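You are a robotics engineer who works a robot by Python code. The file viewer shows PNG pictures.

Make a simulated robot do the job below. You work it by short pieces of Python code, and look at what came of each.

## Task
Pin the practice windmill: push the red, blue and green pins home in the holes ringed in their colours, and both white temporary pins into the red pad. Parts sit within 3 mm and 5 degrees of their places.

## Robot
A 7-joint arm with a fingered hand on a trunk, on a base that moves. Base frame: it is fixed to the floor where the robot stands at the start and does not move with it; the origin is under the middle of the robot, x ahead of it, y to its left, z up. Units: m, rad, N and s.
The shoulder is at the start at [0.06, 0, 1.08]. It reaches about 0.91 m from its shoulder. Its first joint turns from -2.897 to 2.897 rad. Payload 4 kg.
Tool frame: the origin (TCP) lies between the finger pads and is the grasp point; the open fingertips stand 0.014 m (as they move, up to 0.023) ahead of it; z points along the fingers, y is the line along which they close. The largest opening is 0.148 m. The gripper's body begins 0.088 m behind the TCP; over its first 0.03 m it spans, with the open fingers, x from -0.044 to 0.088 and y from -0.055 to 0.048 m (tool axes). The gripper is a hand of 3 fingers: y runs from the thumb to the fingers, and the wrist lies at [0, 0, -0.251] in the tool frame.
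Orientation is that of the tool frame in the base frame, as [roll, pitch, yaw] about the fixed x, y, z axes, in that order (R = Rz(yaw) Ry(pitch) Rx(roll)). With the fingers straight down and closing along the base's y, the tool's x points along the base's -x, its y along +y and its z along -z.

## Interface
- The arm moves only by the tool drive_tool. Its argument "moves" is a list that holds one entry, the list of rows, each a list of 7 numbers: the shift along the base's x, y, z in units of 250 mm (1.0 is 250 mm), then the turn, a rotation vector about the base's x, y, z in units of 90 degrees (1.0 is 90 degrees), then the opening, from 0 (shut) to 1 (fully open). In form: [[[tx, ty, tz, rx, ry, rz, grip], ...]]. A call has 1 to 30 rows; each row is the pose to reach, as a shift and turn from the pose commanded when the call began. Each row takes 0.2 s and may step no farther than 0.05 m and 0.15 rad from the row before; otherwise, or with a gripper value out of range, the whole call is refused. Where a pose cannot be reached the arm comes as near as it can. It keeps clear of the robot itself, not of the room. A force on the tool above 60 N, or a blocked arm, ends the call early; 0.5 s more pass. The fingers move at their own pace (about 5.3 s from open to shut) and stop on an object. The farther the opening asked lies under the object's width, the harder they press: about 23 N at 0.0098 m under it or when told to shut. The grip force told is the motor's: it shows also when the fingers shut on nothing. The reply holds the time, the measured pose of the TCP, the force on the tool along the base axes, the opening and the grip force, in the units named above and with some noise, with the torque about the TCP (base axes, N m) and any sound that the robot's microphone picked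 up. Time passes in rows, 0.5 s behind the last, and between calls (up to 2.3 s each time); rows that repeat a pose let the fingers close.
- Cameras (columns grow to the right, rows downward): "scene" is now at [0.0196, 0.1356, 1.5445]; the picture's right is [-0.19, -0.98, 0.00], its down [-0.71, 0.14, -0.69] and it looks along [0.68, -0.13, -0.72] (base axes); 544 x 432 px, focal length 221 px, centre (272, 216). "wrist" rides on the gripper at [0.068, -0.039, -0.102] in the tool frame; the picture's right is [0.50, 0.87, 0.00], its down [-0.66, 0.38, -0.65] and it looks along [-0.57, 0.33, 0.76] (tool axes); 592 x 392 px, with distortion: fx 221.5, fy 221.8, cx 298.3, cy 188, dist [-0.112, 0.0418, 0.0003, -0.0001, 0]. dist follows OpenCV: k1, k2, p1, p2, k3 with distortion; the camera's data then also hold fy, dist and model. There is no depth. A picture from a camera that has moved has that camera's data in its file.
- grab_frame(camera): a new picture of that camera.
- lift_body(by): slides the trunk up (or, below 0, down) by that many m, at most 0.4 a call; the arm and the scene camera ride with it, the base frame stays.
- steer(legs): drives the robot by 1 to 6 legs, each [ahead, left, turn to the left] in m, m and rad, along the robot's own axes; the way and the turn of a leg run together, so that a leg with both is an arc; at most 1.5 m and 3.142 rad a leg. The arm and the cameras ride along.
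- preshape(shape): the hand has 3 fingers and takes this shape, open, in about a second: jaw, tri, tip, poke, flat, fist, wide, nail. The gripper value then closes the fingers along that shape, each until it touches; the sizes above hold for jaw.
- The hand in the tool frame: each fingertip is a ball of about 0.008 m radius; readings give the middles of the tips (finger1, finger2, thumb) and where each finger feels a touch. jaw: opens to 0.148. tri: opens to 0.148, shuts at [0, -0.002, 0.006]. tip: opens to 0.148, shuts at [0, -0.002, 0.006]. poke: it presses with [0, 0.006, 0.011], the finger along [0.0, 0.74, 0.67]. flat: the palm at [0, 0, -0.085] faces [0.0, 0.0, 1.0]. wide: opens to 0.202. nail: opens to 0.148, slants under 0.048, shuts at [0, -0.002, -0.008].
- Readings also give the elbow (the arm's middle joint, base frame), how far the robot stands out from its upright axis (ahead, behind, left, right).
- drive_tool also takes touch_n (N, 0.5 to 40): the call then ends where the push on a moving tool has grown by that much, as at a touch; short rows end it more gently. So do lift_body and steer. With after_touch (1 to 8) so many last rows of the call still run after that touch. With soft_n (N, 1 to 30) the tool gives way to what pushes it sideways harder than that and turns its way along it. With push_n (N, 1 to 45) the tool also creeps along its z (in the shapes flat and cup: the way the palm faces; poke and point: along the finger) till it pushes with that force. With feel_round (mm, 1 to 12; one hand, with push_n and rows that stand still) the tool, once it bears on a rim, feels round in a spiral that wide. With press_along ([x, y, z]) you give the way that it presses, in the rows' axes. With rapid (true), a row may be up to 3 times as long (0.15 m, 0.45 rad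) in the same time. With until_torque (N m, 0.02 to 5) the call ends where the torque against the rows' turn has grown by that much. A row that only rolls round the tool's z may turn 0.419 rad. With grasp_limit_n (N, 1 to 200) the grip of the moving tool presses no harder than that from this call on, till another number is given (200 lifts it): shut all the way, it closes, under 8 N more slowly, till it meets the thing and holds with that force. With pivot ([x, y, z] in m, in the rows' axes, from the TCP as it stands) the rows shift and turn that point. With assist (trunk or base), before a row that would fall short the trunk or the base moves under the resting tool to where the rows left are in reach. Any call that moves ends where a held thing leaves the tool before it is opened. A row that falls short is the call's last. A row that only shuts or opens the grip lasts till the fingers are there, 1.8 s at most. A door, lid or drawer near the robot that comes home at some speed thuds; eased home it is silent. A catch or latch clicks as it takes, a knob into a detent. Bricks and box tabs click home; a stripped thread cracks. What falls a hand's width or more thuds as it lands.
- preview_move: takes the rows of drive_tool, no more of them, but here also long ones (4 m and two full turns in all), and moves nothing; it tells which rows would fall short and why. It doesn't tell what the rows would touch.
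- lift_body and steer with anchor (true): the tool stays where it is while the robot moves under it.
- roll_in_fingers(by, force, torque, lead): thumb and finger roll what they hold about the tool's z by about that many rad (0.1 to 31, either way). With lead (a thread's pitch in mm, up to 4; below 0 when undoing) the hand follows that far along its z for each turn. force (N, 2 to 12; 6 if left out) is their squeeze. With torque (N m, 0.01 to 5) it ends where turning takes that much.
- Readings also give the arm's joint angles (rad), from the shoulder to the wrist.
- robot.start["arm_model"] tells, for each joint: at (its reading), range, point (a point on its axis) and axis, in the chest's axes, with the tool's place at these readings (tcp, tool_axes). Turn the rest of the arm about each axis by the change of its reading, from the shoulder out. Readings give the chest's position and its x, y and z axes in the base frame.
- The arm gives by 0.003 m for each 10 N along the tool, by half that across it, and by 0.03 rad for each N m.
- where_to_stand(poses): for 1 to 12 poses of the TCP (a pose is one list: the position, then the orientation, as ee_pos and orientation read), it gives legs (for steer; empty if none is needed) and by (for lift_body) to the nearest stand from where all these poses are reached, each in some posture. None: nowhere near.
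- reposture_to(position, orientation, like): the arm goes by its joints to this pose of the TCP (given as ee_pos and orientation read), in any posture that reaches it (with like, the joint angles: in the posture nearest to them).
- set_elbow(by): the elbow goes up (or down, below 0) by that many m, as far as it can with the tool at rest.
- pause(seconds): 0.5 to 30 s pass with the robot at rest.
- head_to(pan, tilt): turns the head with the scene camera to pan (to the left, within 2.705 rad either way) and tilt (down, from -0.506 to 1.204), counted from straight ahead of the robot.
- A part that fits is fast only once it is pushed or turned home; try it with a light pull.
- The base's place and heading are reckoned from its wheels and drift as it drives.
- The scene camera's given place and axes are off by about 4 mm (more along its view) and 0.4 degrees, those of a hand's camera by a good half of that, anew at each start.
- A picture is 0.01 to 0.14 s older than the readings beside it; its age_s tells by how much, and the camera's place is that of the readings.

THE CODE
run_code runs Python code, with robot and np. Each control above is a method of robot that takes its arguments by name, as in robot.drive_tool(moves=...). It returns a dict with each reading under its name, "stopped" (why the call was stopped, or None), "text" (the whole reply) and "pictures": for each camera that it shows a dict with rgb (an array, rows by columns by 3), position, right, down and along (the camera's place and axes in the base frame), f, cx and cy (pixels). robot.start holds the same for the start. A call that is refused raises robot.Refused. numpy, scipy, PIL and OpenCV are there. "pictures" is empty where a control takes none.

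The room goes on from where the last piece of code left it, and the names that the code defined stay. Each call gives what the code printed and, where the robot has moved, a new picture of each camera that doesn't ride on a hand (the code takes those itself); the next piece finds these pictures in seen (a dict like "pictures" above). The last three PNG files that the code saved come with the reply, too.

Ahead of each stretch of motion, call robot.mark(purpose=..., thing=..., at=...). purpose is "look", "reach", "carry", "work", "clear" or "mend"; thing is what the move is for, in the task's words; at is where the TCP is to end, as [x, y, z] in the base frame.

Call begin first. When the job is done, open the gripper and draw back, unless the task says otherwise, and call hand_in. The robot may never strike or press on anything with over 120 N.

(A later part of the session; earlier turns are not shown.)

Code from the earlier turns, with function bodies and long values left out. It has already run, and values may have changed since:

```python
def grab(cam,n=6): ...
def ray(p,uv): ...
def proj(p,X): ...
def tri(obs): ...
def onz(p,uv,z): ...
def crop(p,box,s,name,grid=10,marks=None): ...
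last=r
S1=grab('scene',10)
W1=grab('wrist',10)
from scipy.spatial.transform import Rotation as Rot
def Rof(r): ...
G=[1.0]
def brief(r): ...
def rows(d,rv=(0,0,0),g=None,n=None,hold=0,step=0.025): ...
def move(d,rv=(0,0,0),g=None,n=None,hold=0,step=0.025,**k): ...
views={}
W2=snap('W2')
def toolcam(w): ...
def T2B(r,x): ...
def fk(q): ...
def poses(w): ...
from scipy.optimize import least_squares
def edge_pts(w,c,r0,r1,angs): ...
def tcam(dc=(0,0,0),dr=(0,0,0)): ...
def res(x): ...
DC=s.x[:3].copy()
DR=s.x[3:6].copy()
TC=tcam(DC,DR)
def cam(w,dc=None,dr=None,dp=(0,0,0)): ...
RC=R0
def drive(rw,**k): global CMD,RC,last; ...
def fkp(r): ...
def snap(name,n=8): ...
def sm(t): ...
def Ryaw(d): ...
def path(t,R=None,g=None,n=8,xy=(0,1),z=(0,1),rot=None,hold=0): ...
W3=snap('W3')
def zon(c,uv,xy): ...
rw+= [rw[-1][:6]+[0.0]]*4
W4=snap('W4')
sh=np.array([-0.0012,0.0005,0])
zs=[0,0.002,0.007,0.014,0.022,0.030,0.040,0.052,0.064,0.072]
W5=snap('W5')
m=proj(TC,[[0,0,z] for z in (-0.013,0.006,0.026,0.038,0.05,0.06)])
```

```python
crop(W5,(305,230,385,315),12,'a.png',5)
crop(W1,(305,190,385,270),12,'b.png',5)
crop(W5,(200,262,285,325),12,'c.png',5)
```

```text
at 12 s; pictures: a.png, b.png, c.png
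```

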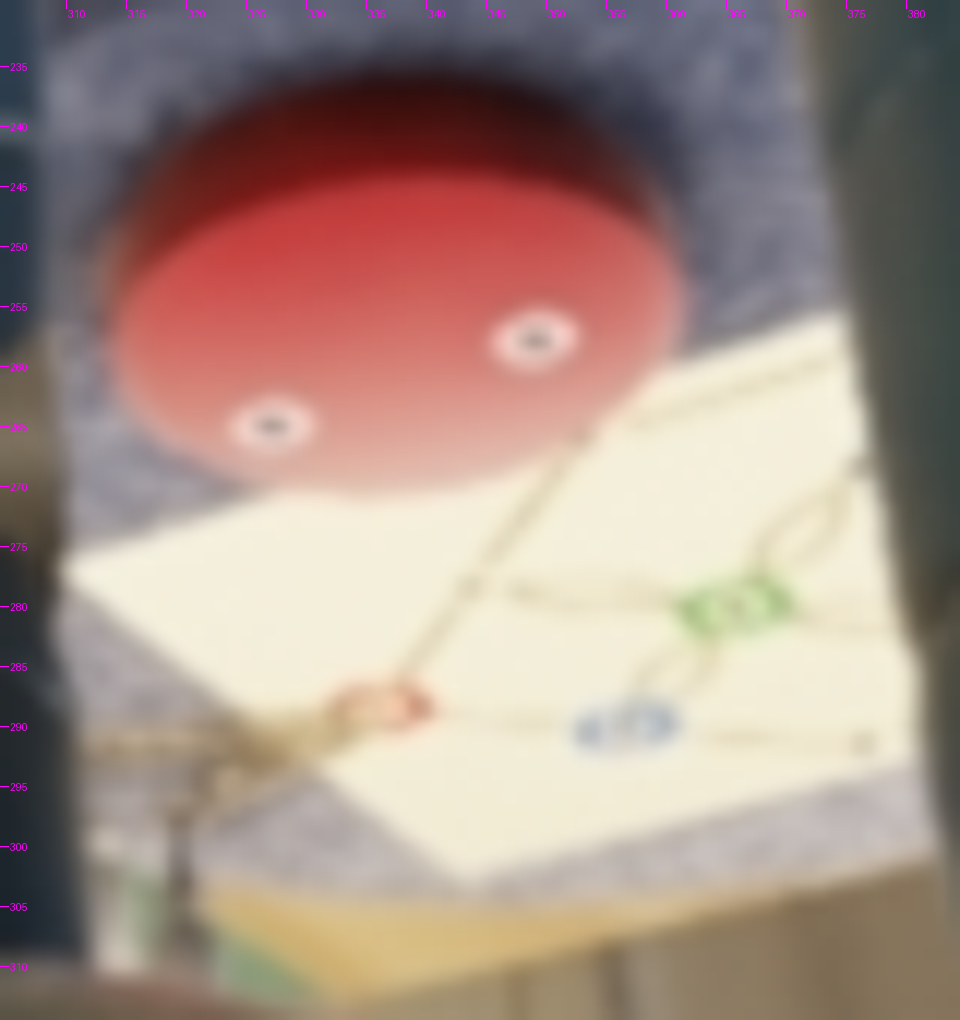

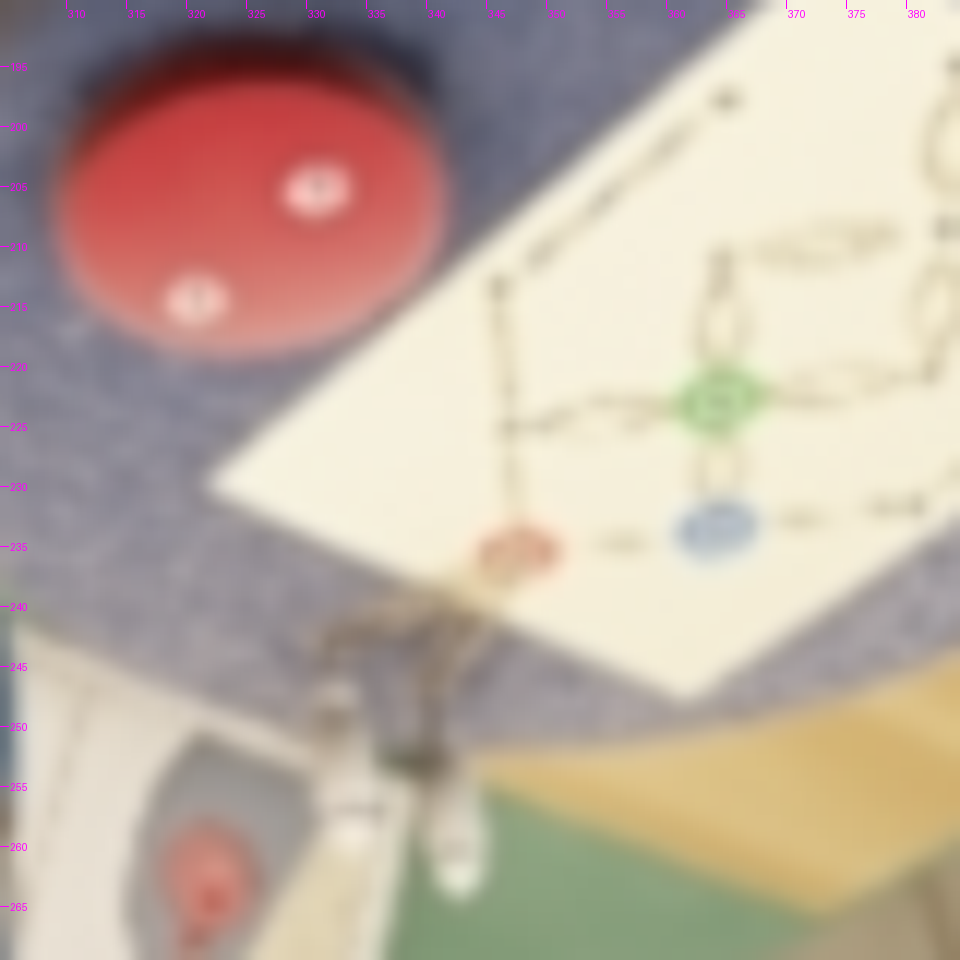

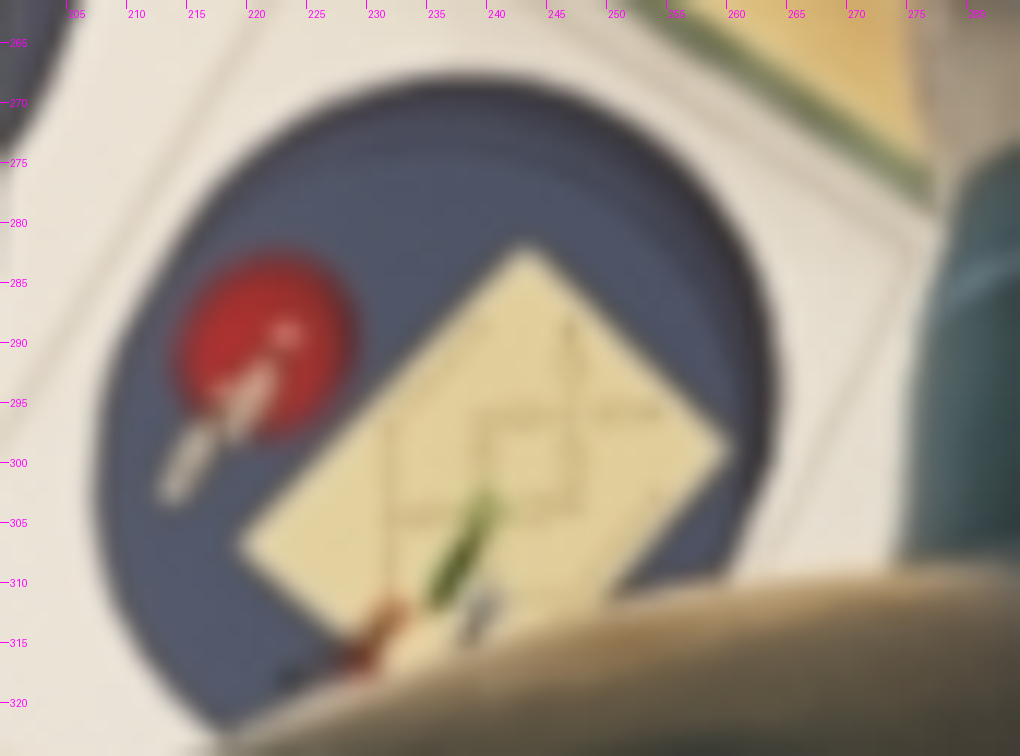

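```python
OBS={}
def ob(v,**k):
    for n,uv in k.items(): OBS.setdefault(n,{})[v]=np.array(uv,float)
ob('W1',rk_g=(279.7,141.6),rk_r=(256.3,128),rk_b=(231.2,113.5),rk_k=(204.1,98.2),pad2=(330.9,205.3),pad1=(320.8,214.4),red=(347.7,235.4),blue=(364.2,233.5),green=(364.5,222.9),c1=(321.2,230.1),c2=(361.8,248.1))
ob('W2',rk_r=(302.6,112),rk_b=(255.8,82),rk_k=(202.4,48),t_b=(244.3,100.7),t_g=(351.5,166))
ob('W3',rk_g=(329.5,184.6),rk_r=(296.8,139.5),rk_b=(251.7,78),t_b=(230.7,108.6),t_g=(338.6,235.3),pad2=(360.8,311.7),green=(376.3,321.9))
ob('W5',rk_r=(294.7,103.6),pad2=(349.1,257.8),pad1=(327.1,264.9),red=(336.1,288.4),blue=(356.6,290),green=(365.7,280),c1=(308.8,277.2),c2=(343.8,303.4))
def cam2(w,x,dr):
    c=tcam(DC,dr);R=Rot.from_rotvec(x[3:6])*Rof(w['r'])
    o=dict(c);o['tcp']=w['p0']+x[:3];o['R']=R;o['position']=o['tcp']+R.apply(c['position'])
    for k in ('right','down','along'):o[k]=R.apply(c[k])
    return o
def bundle(verbose=True):
    global PT,CAM
    vs=sorted({v for o in OBS.values() if len(o)>1 for v in o});ns=[n for n in OBS if len(OBS[n])>1]
    for v in vs:
        w=views[v];w['p0']=0.5*w['cmd']+0.5*(fkp(w['r'])+[0,0.0007,0])
    X0=[tri([(cam2(views[v],np.zeros(6),DR),uv) for v,uv in OBS[n].items()])[0] for n in ns]
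    def unpack(x):
        return {v:cam2(views[v],x[3+6*i:9+6*i],DR+x[:3]) for i,v in enumerate(vs)},dict(zip(ns,x[3+6*len(vs):].reshape(-1,3)))
    def f(x):
        C,X=unpack(x);o=[x[:3]/0.002,(x[3:3+6*len(vs)].reshape(-1,6)/([0.0006]*3+[0.001]*3)).ravel()]
        for v in vs:
            nn=[n for n in ns if v in OBS[n]]
            o.append(((proj(C[v],[X[n] for n in nn])-np.array([OBS[n][v] for n in nn]))/0.3).ravel())
        return np.concatenate(o)
    s=least_squares(f,np.r_[np.zeros(3+6*len(vs)),np.ravel(X0)],x_scale=0.001,loss='soft_l1',f_scale=2)
    CAM,PT=unpack(s.x)
    if verbose:
        print('rms',np.std(s.fun),'dr',s.x[:3])
        for n in ns:print(n,PT[n],len(OBS[n]))
        for v in vs:print(v,'tcp-cmd',CAM[v]['tcp']-views[v]['cmd'])
bundle()
t=[PT['red'][0],PT['red'][1],0.975]
drive(path(t,n=16,z=(0,0.3)))
W6=snap('W6')
crop(W6,(240,70,370,190),8,'a.png',10)
crop(W6,(0,0,592,392),2,'b.png',50)
```

```text
rms 0.33427190809165747 dr [-0.0007 -0.     -0.0007]
rk_g [ 0.527  -0.0603  0.8348] 2
rk_r [ 0.5235 -0.1093  0.8347] 4
rk_b [ 0.5196 -0.1586  0.8359] 3
rk_k [ 0.517  -0.2084  0.8331] 2
pad2 [0.5811 0.0886 0.8815] 3
pad1 [0.6151 0.0863 0.8811] 2
red [0.6666 0.2059 0.8585] 2
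blue [0.6393 0.238  0.8585] 2
green [0.6072 0.2102 0.8588] 3
c1 [0.6784 0.132  0.8617] 2
c2 [0.6862 0.2701 0.8633] 2
t_b [ 0.5186 -0.1592  0.8876] 2
t_g [ 0.5255 -0.0621  0.8876] 2
W1 tcp-cmd [0.0005 0.0005 0.0002]
W2 tcp-cmd [-0.0006  0.0008 -0.0001]
W3 tcp-cmd [ 0.0001 -0.0005  0.0003]
W5 tcp-cmd [ 0.0003 -0.0007 -0.0001]
clock: 13.9
ee_pos: [0.5842, 0.0265, 0.9736]
orientation: [-3.14, -0.003, -2.74]
contact_force: [0.4, 0.7, 0.2]
torque: [-0.01, 0.01, 0.0]
opening: 0.0
gripper_force: 0.0
fingertips: [[0.0071, 0.0044, 0.0075], [-0.0074, 0.0022, 0.0065], [-0.0002, -0.0101, 0.0066]]
joint angles: [-0.229, 0.361, -0.419, 1.864, 0.173, 0.955, -2.239]
joints allow a turn about the tool's z of: [5.934, -0.873]
robot x, y, heading: [0.0995, 0.0767, -0.001]
chest position: [0.0998, 0.078, 1.0808]
heard: thud
stopped in row 8: the held thing left the tool; the commanded pose is now the measured one
CMD [0.6666 0.2059 0.975 ] fk [0.5845 0.0257 0.9747] stopped stopped in row 8: the held thing left the tool; the commanded pose is now the measured one
at 14 s; pictures: scene, a.png, b.png
```

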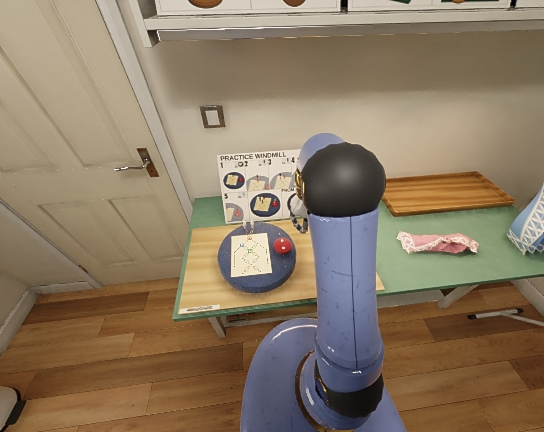

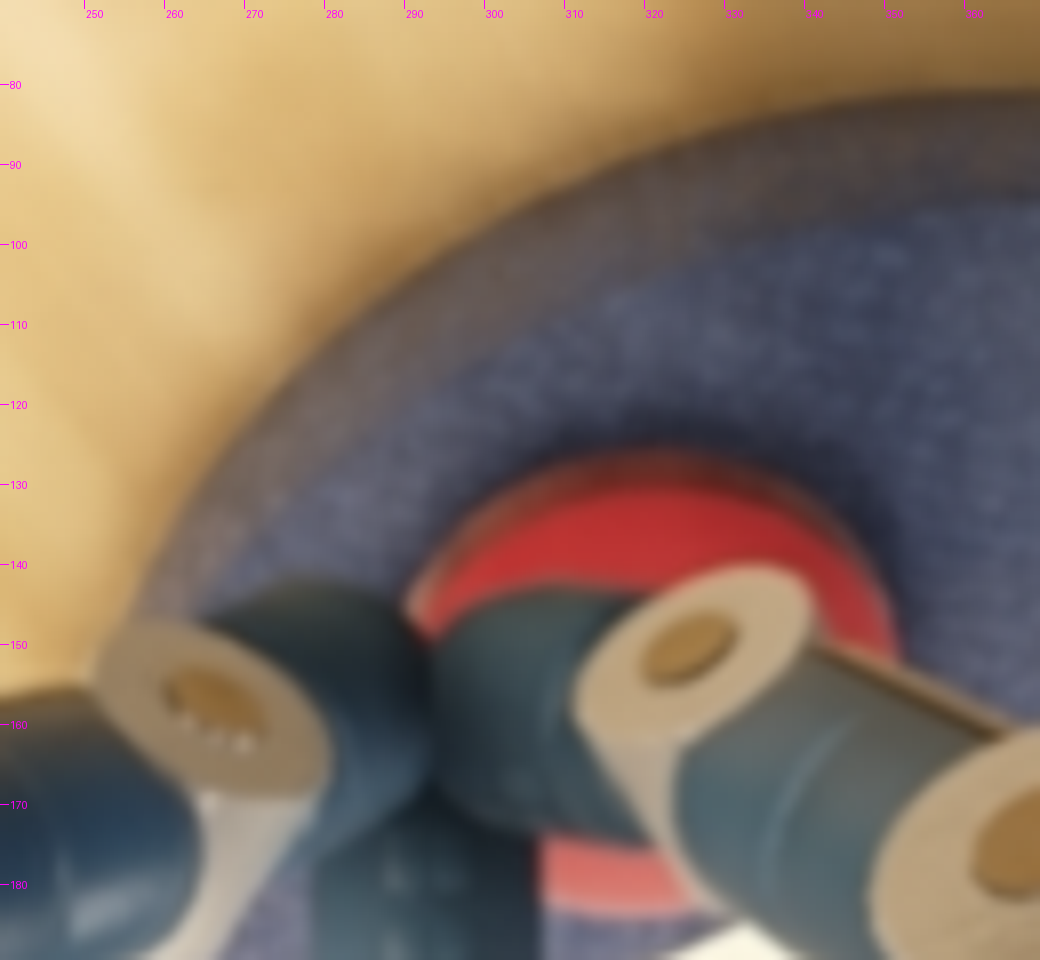

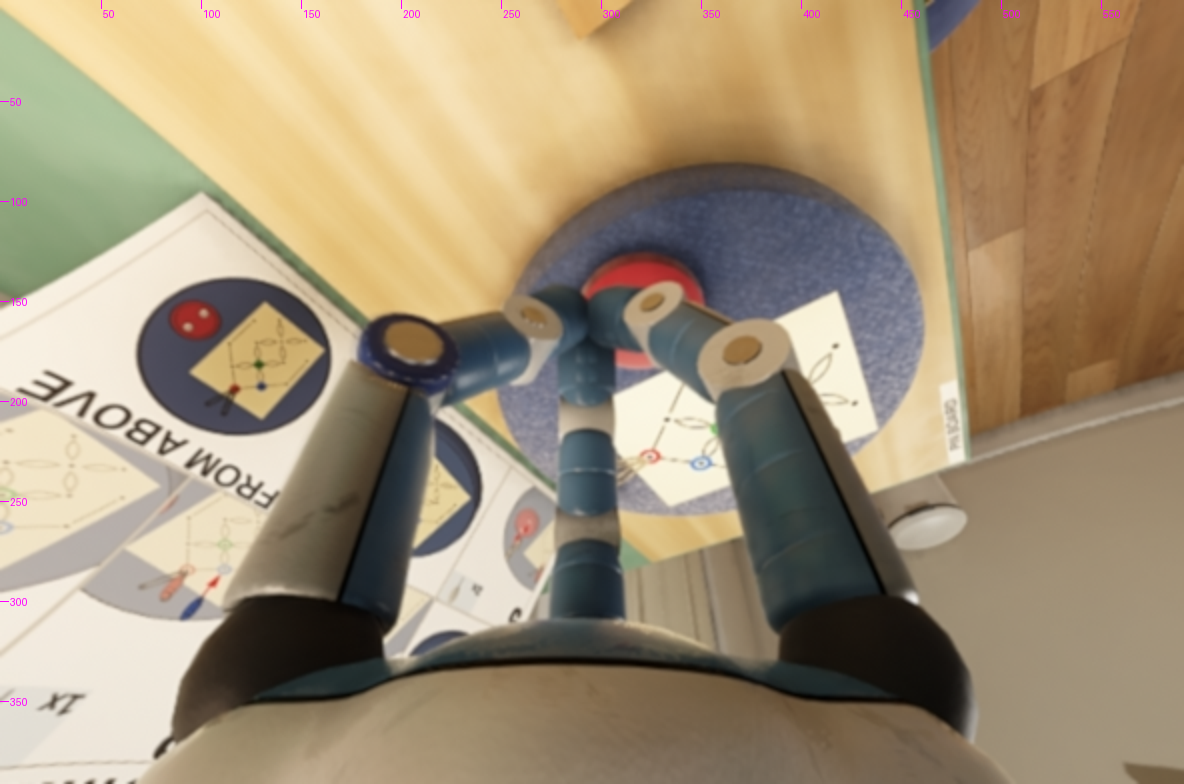

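```python
CMD=np.array([0.5844,0.0264,0.9744]);W6['cmd']=CMD.copy()
S2=grab('scene',10)
crop(S2,(160,180,420,340),5,'a.png',10)
d=np.abs(S2['rgbf']/S2['rgbf'][:, :300].mean()-S1['rgbf']/S1['rgbf'][:,:300].mean()).sum(2)
crop(np.clip(d*300,0,255).astype(np.uint8),(0,0,544,432),2,'b.png',0)
crop(S2,(0,0,544,432),2.4,'c.png',50)
```

```text
at 14 s; pictures: a.png, b.png, c.png
```

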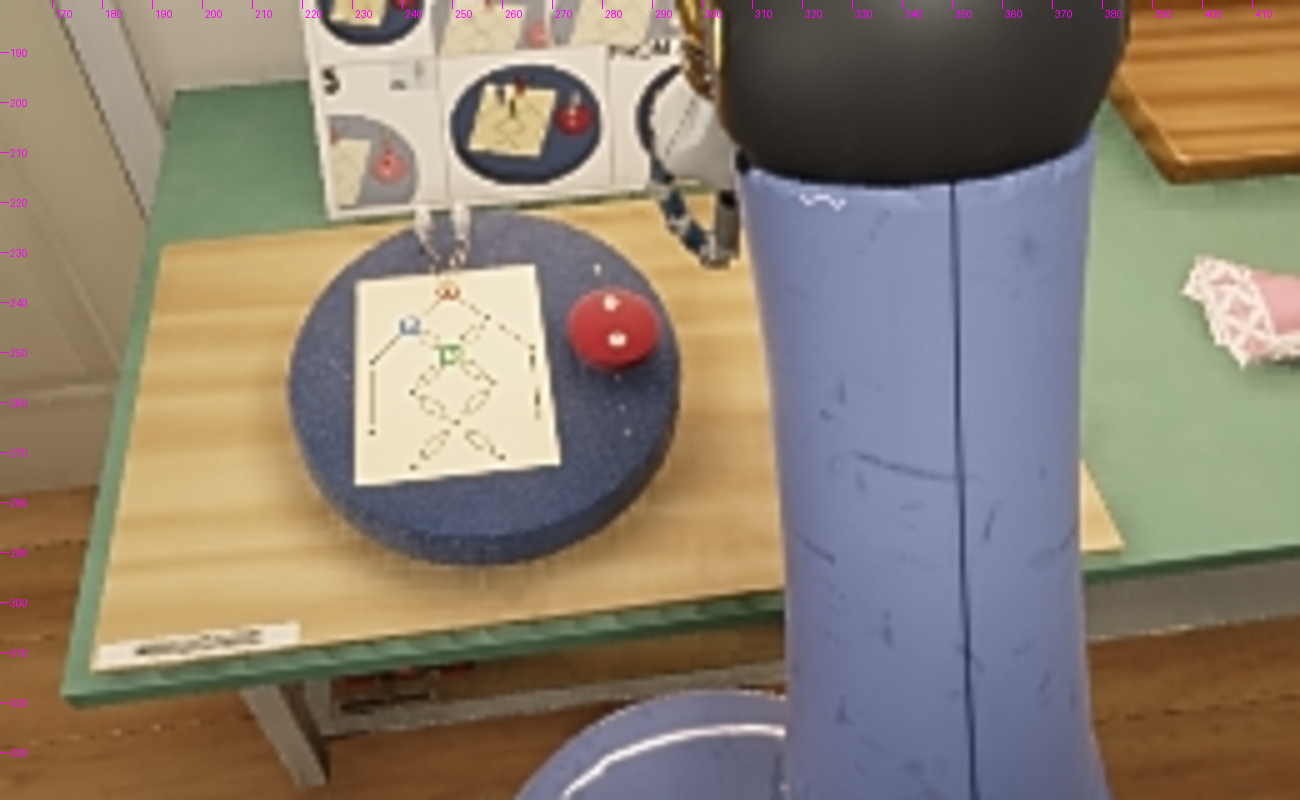

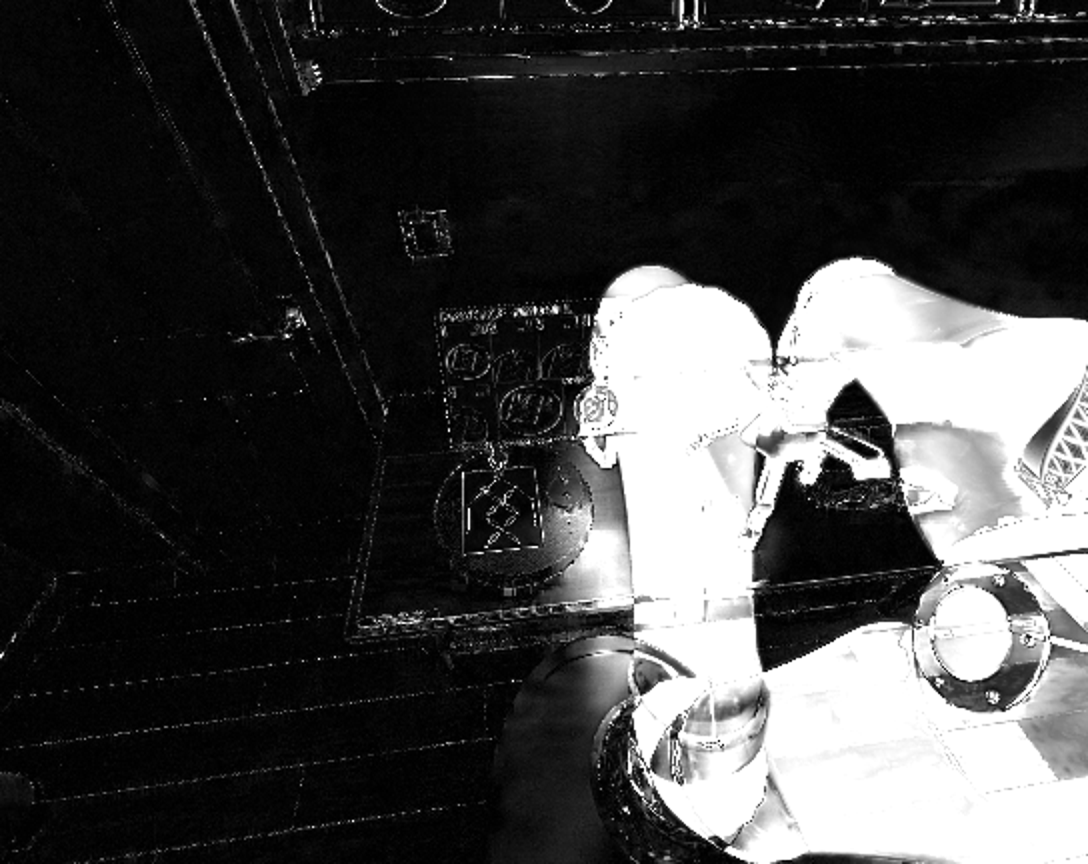

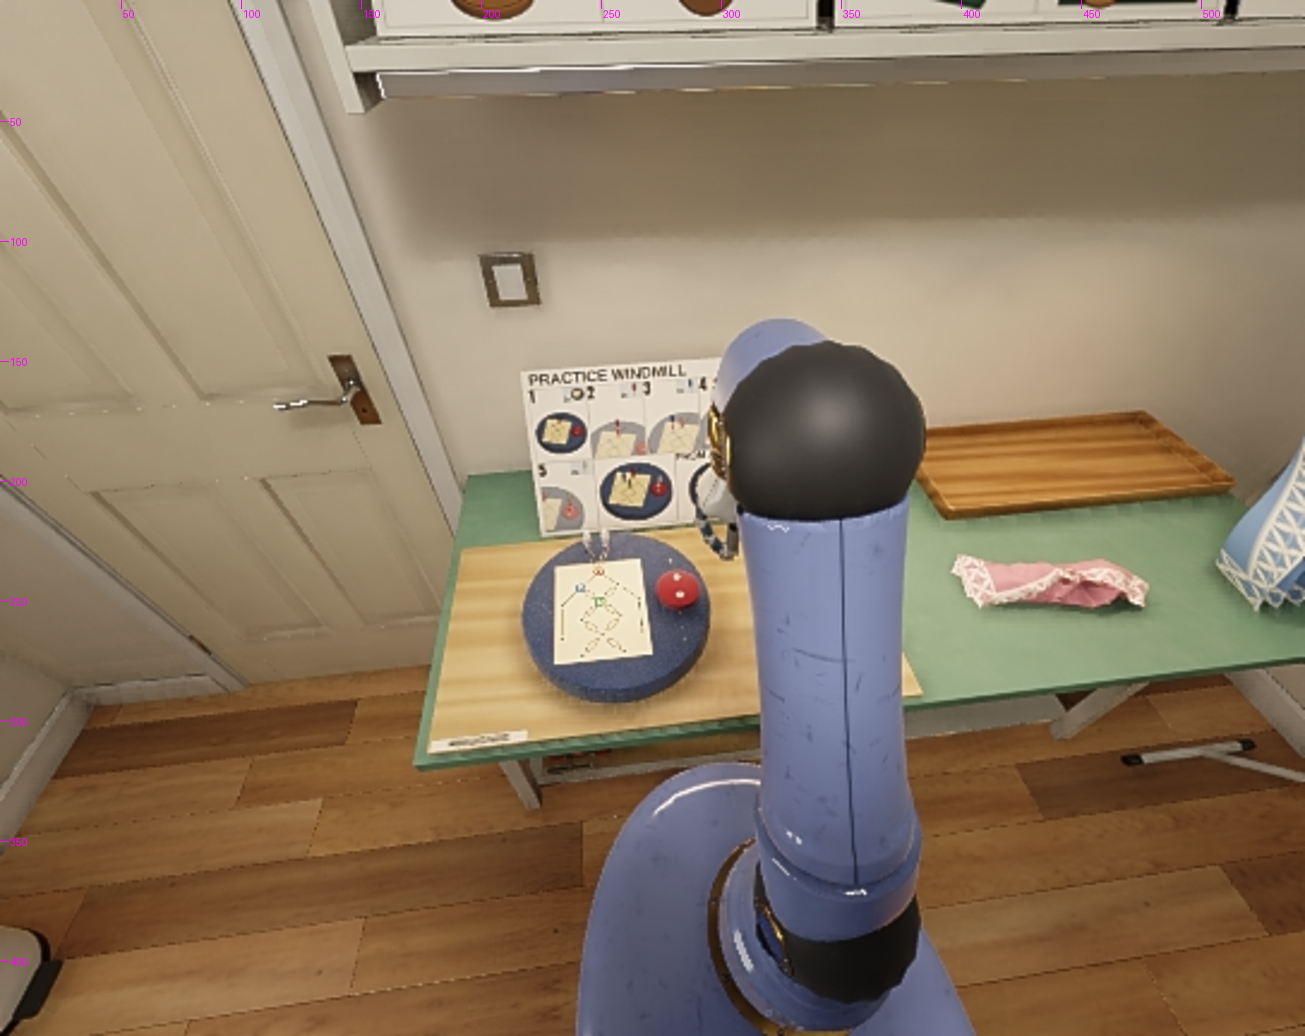

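```python
def drive(rw,**k):
    global last,CMD,RC
    r=robot.drive_tool(moves=[rw],**k);G[0]=rw[-1][6];last=r;brief(r)
    if r['stopped'] or 'push_n' in k or 'soft_n' in k or 'pivot' in k:
        CMD=0.75*(fkp(r)+[0,0.0007,0])+0.25*np.array(r['ee_pos']);RC=Rof(r)
    else:
        CMD=CMD+np.array(rw[-1][:3])*0.25;RC=Rot.from_rotvec(np.array(rw[-1][3:6])*np.pi/2)*RC
    print('CMD',CMD,'fk',fkp(r)+[0,0.0007,0])
    return r
RC=Rof(last)
robot.mark(purpose='mend',thing='red pin',at=[0.47,-0.14,1.04])
drive(path([0.47,-0.14,1.04],Ryaw(0),g=0.6,n=14))
W7=snap('W7');S3=grab('scene',8)
crop(W7,(0,0,592,392),2,'b.png',50)
crop(S3,(160,180,420,340),5,'a.png',10)
```

```text
clock: 17.8
ee_pos: [0.4682, -0.14, 1.0403]
orientation: [3.138, 0.002, -3.14]
contact_force: [-0.2, -0.5, 0.9]
torque: [-0.02, -0.01, 0.0]
opening: 0.0888
gripper_force: 0.1
fingertips: [[0.0448, 0.0264, 0.006], [-0.0457, 0.026, 0.0058], [-0.0003, -0.0517, 0.0065]]
joint angles: [0.042, 0.143, -0.625, 1.937, 0.099, 1.091, -2.279]
joints allow a turn about the tool's z of: [6.283, -0.698]
robot x, y, heading: [0.0995, 0.0767, -0.001]
chest position: [0.0998, 0.0777, 1.0808]
CMD [ 0.47 -0.14  1.04] fk [ 0.4699 -0.141   1.0413]
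at 18 s; pictures: scene, b.png, a.png
```

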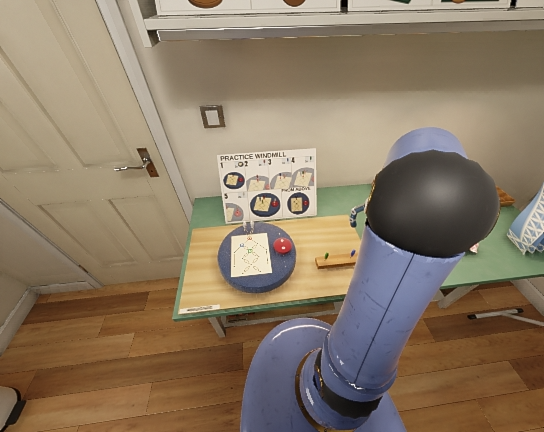

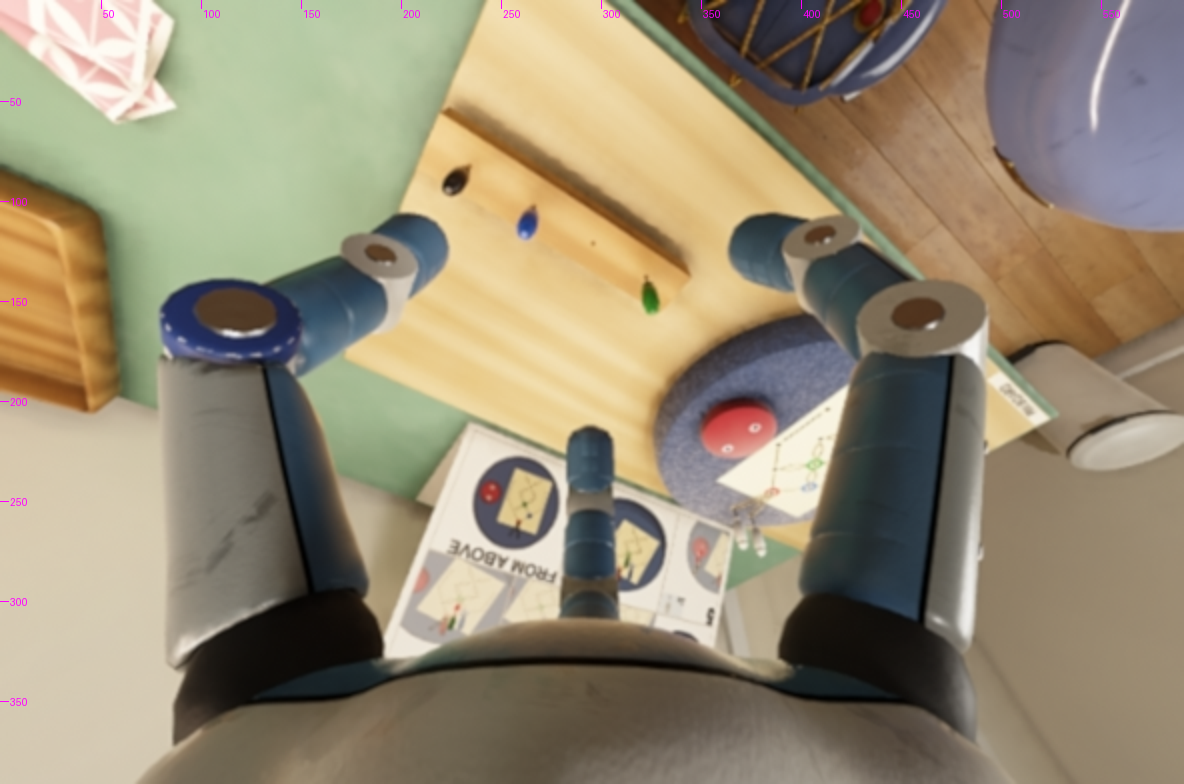

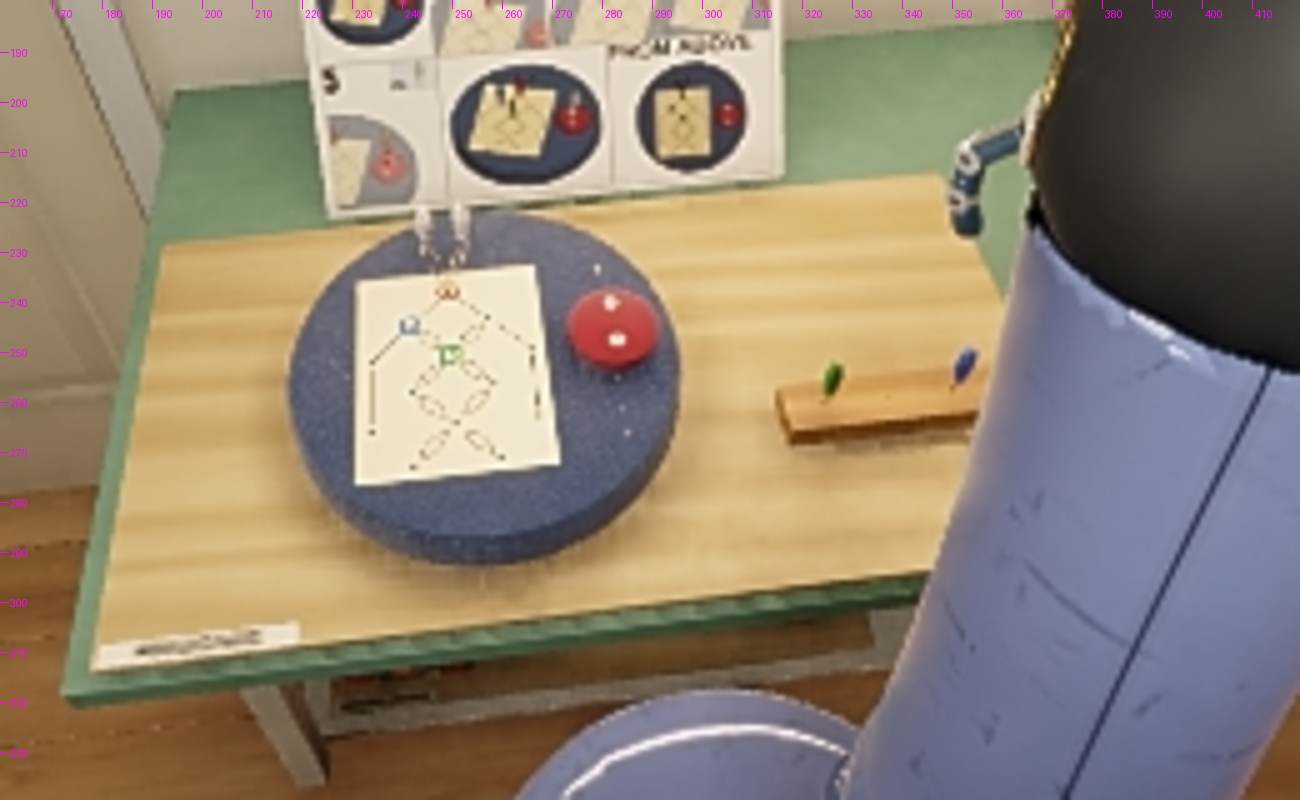

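```python
crop(W7,(300,0,592,240),4.2,'a.png',20)
crop(W7,(0,0,300,300),3.6,'b.png',20)
crop(W6,(400,0,592,290),3.6,'c.png',20)
```

```text
at 18 s; pictures: a.png, b.png, c.png
```

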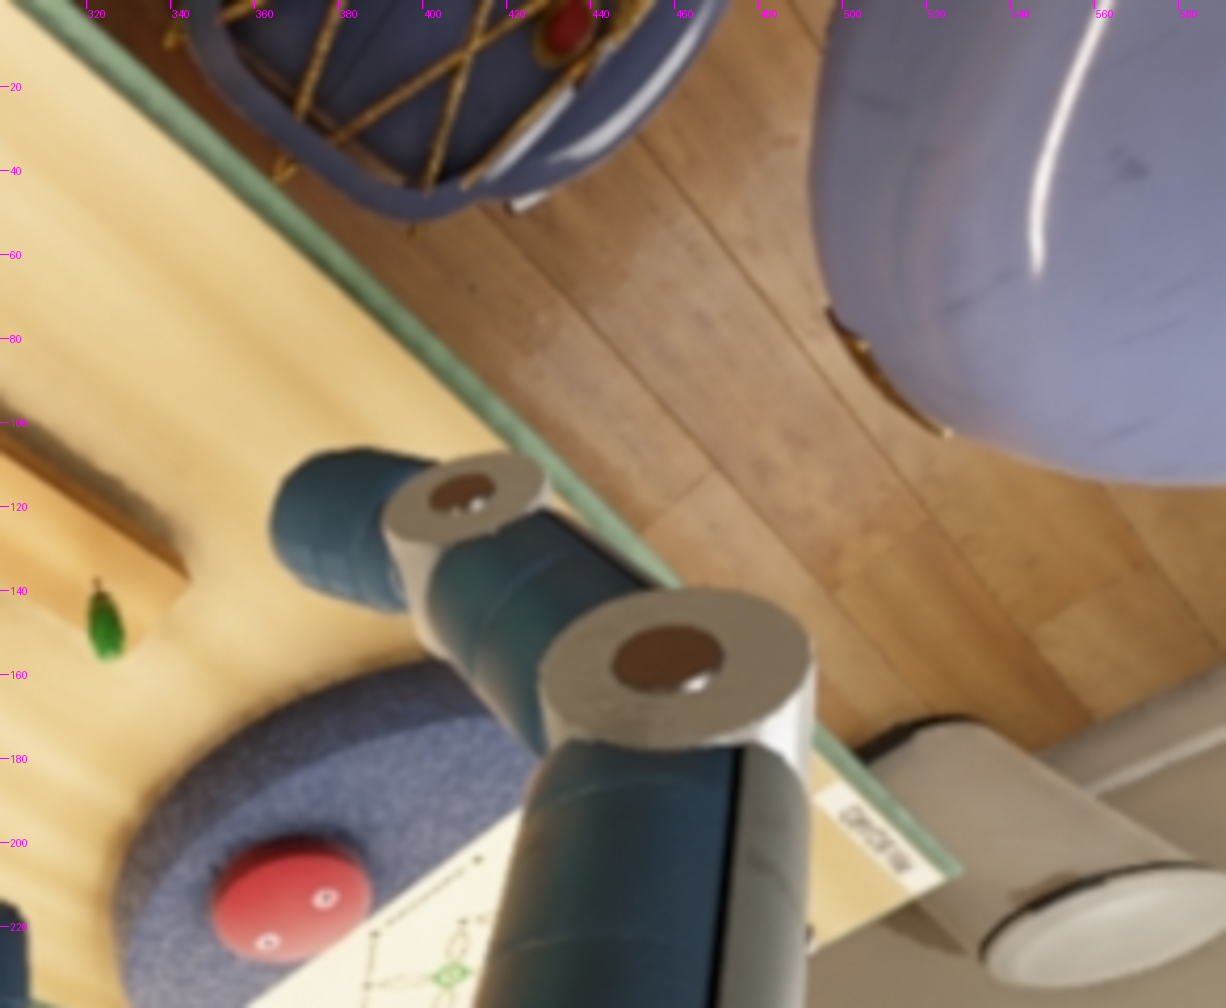

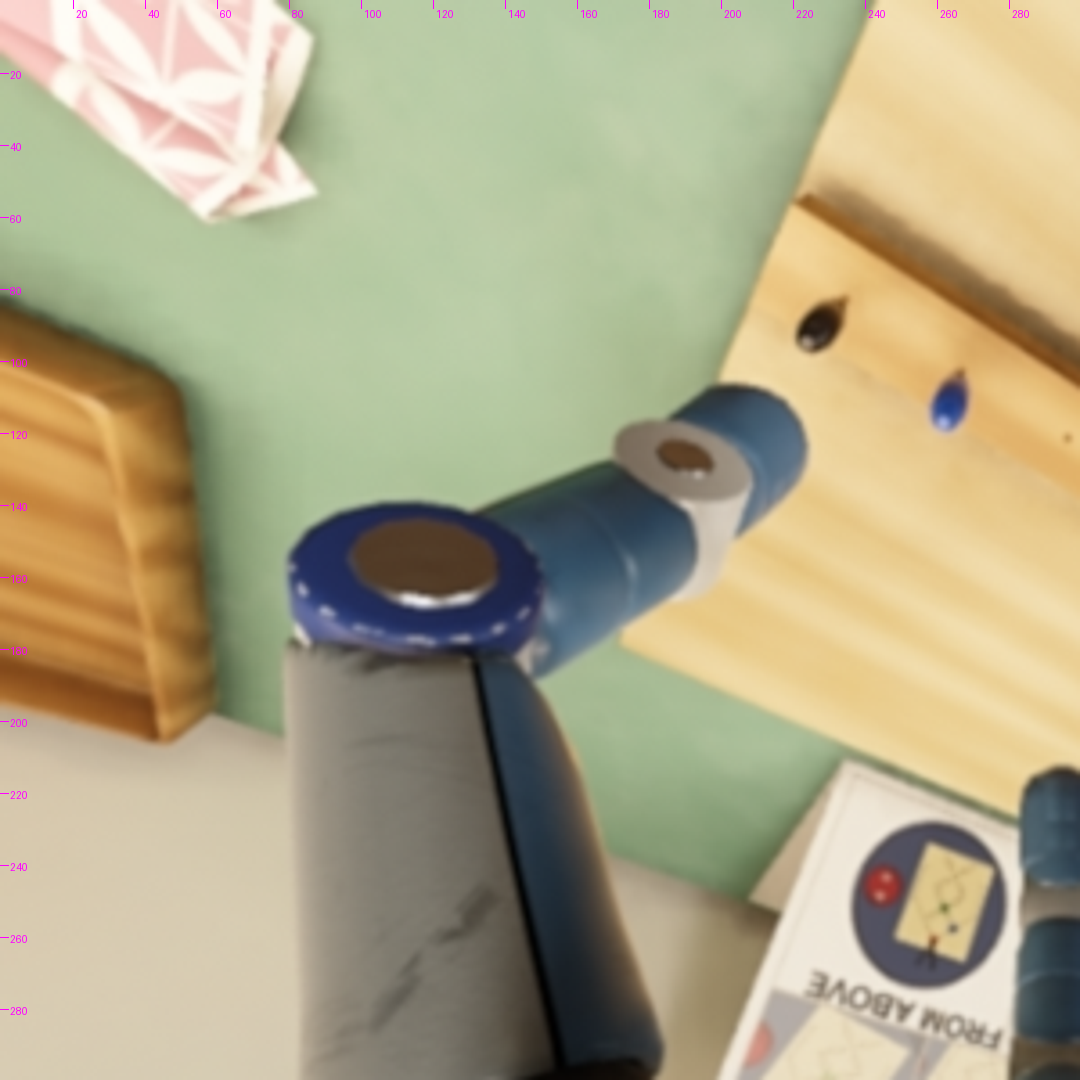

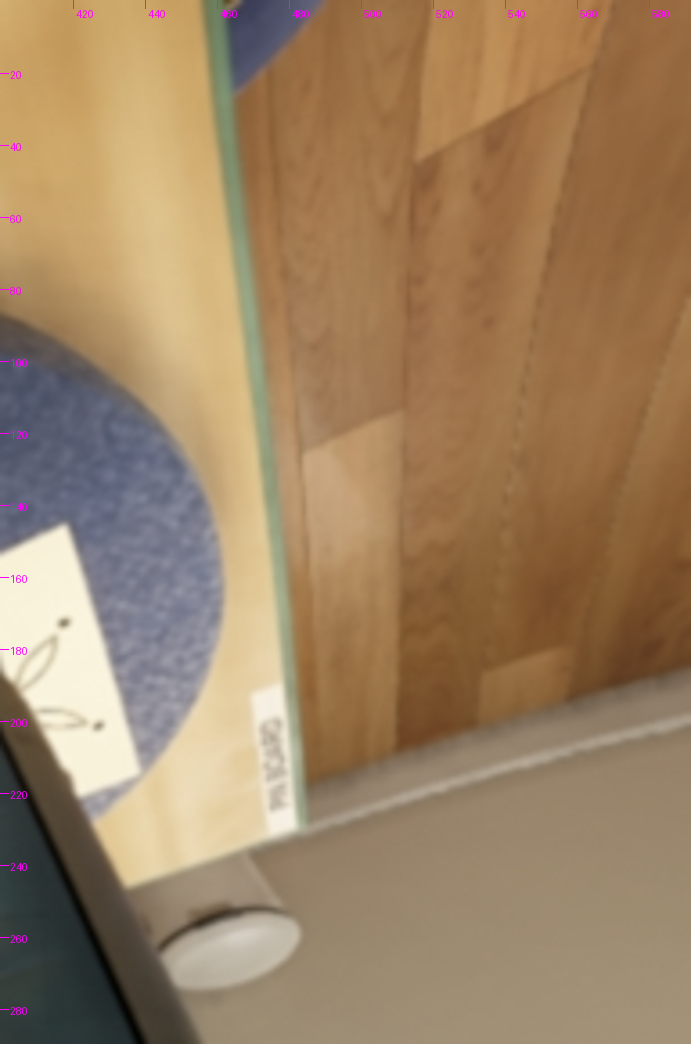

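```python
crop(S2,(360,150,544,432),4,'a.png',20)
crop(S3,(0,270,330,432),4,'b.png',20)
crop(S3,(360,150,544,432),4,'c.png',20)
```

```text
at 18 s; pictures: a.png, b.png, c.png
```

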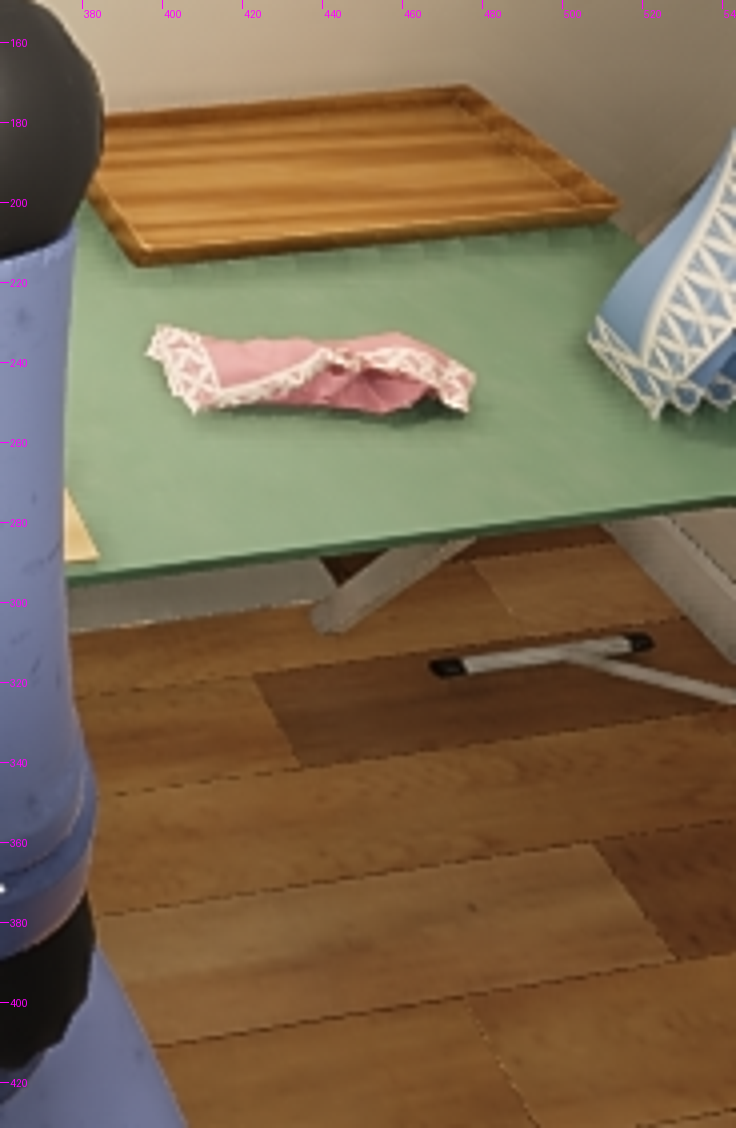

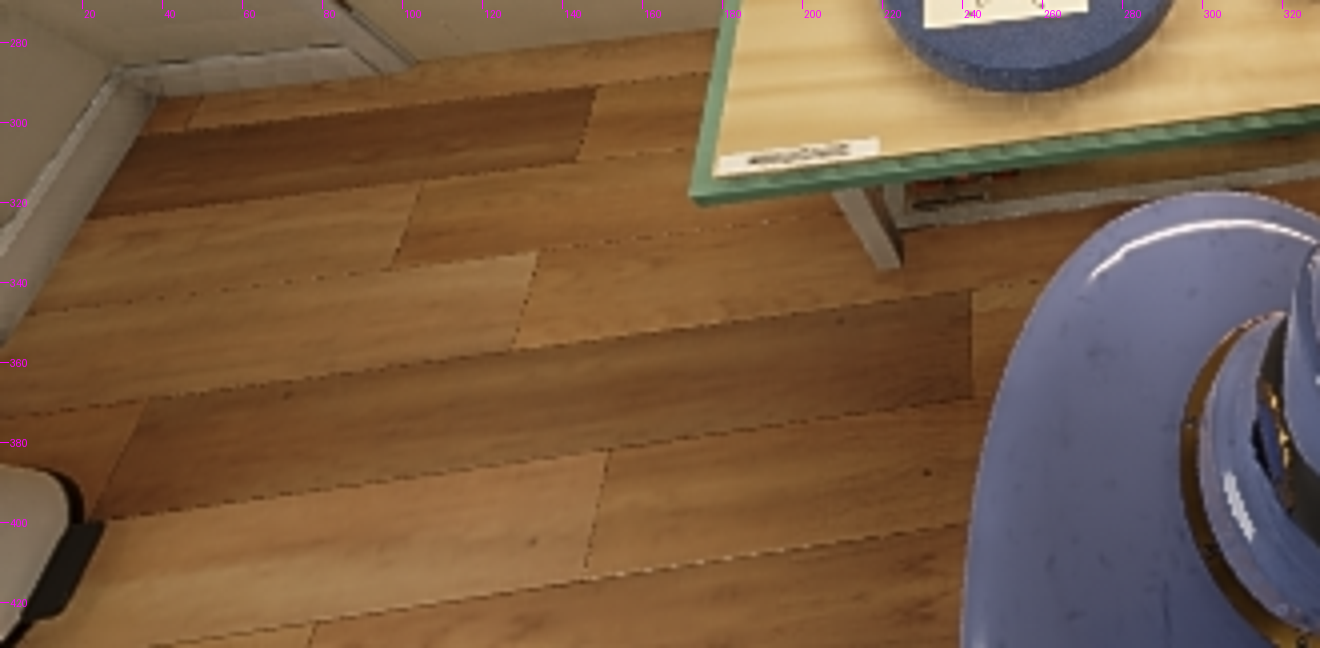

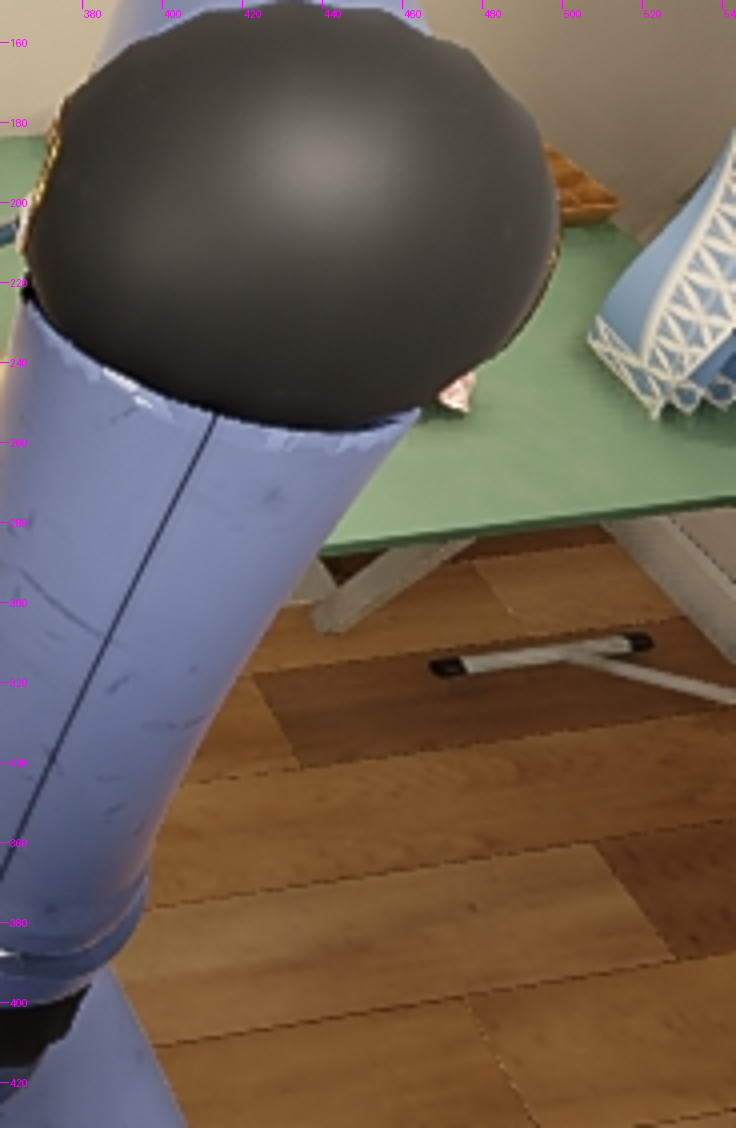

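```python
def redness(p):
    a=p['rgbf']+4;return np.log(a[...,0]/a[...,1])-0.8*np.log(a[...,1]/a[...,2])
def redim(p):
    return np.clip((redness(p)+0.1)*400,0,255).astype(np.uint8)
crop(np.hstack([redim(S2),redim(S3)]),(0,0,1088,432),1.5,'a.png',0)
crop(np.hstack([redim(W6),redim(W7)]),(0,0,1184,392),1.4,'b.png',0)
```

```text
at 18 s; pictures: a.png, b.png
```

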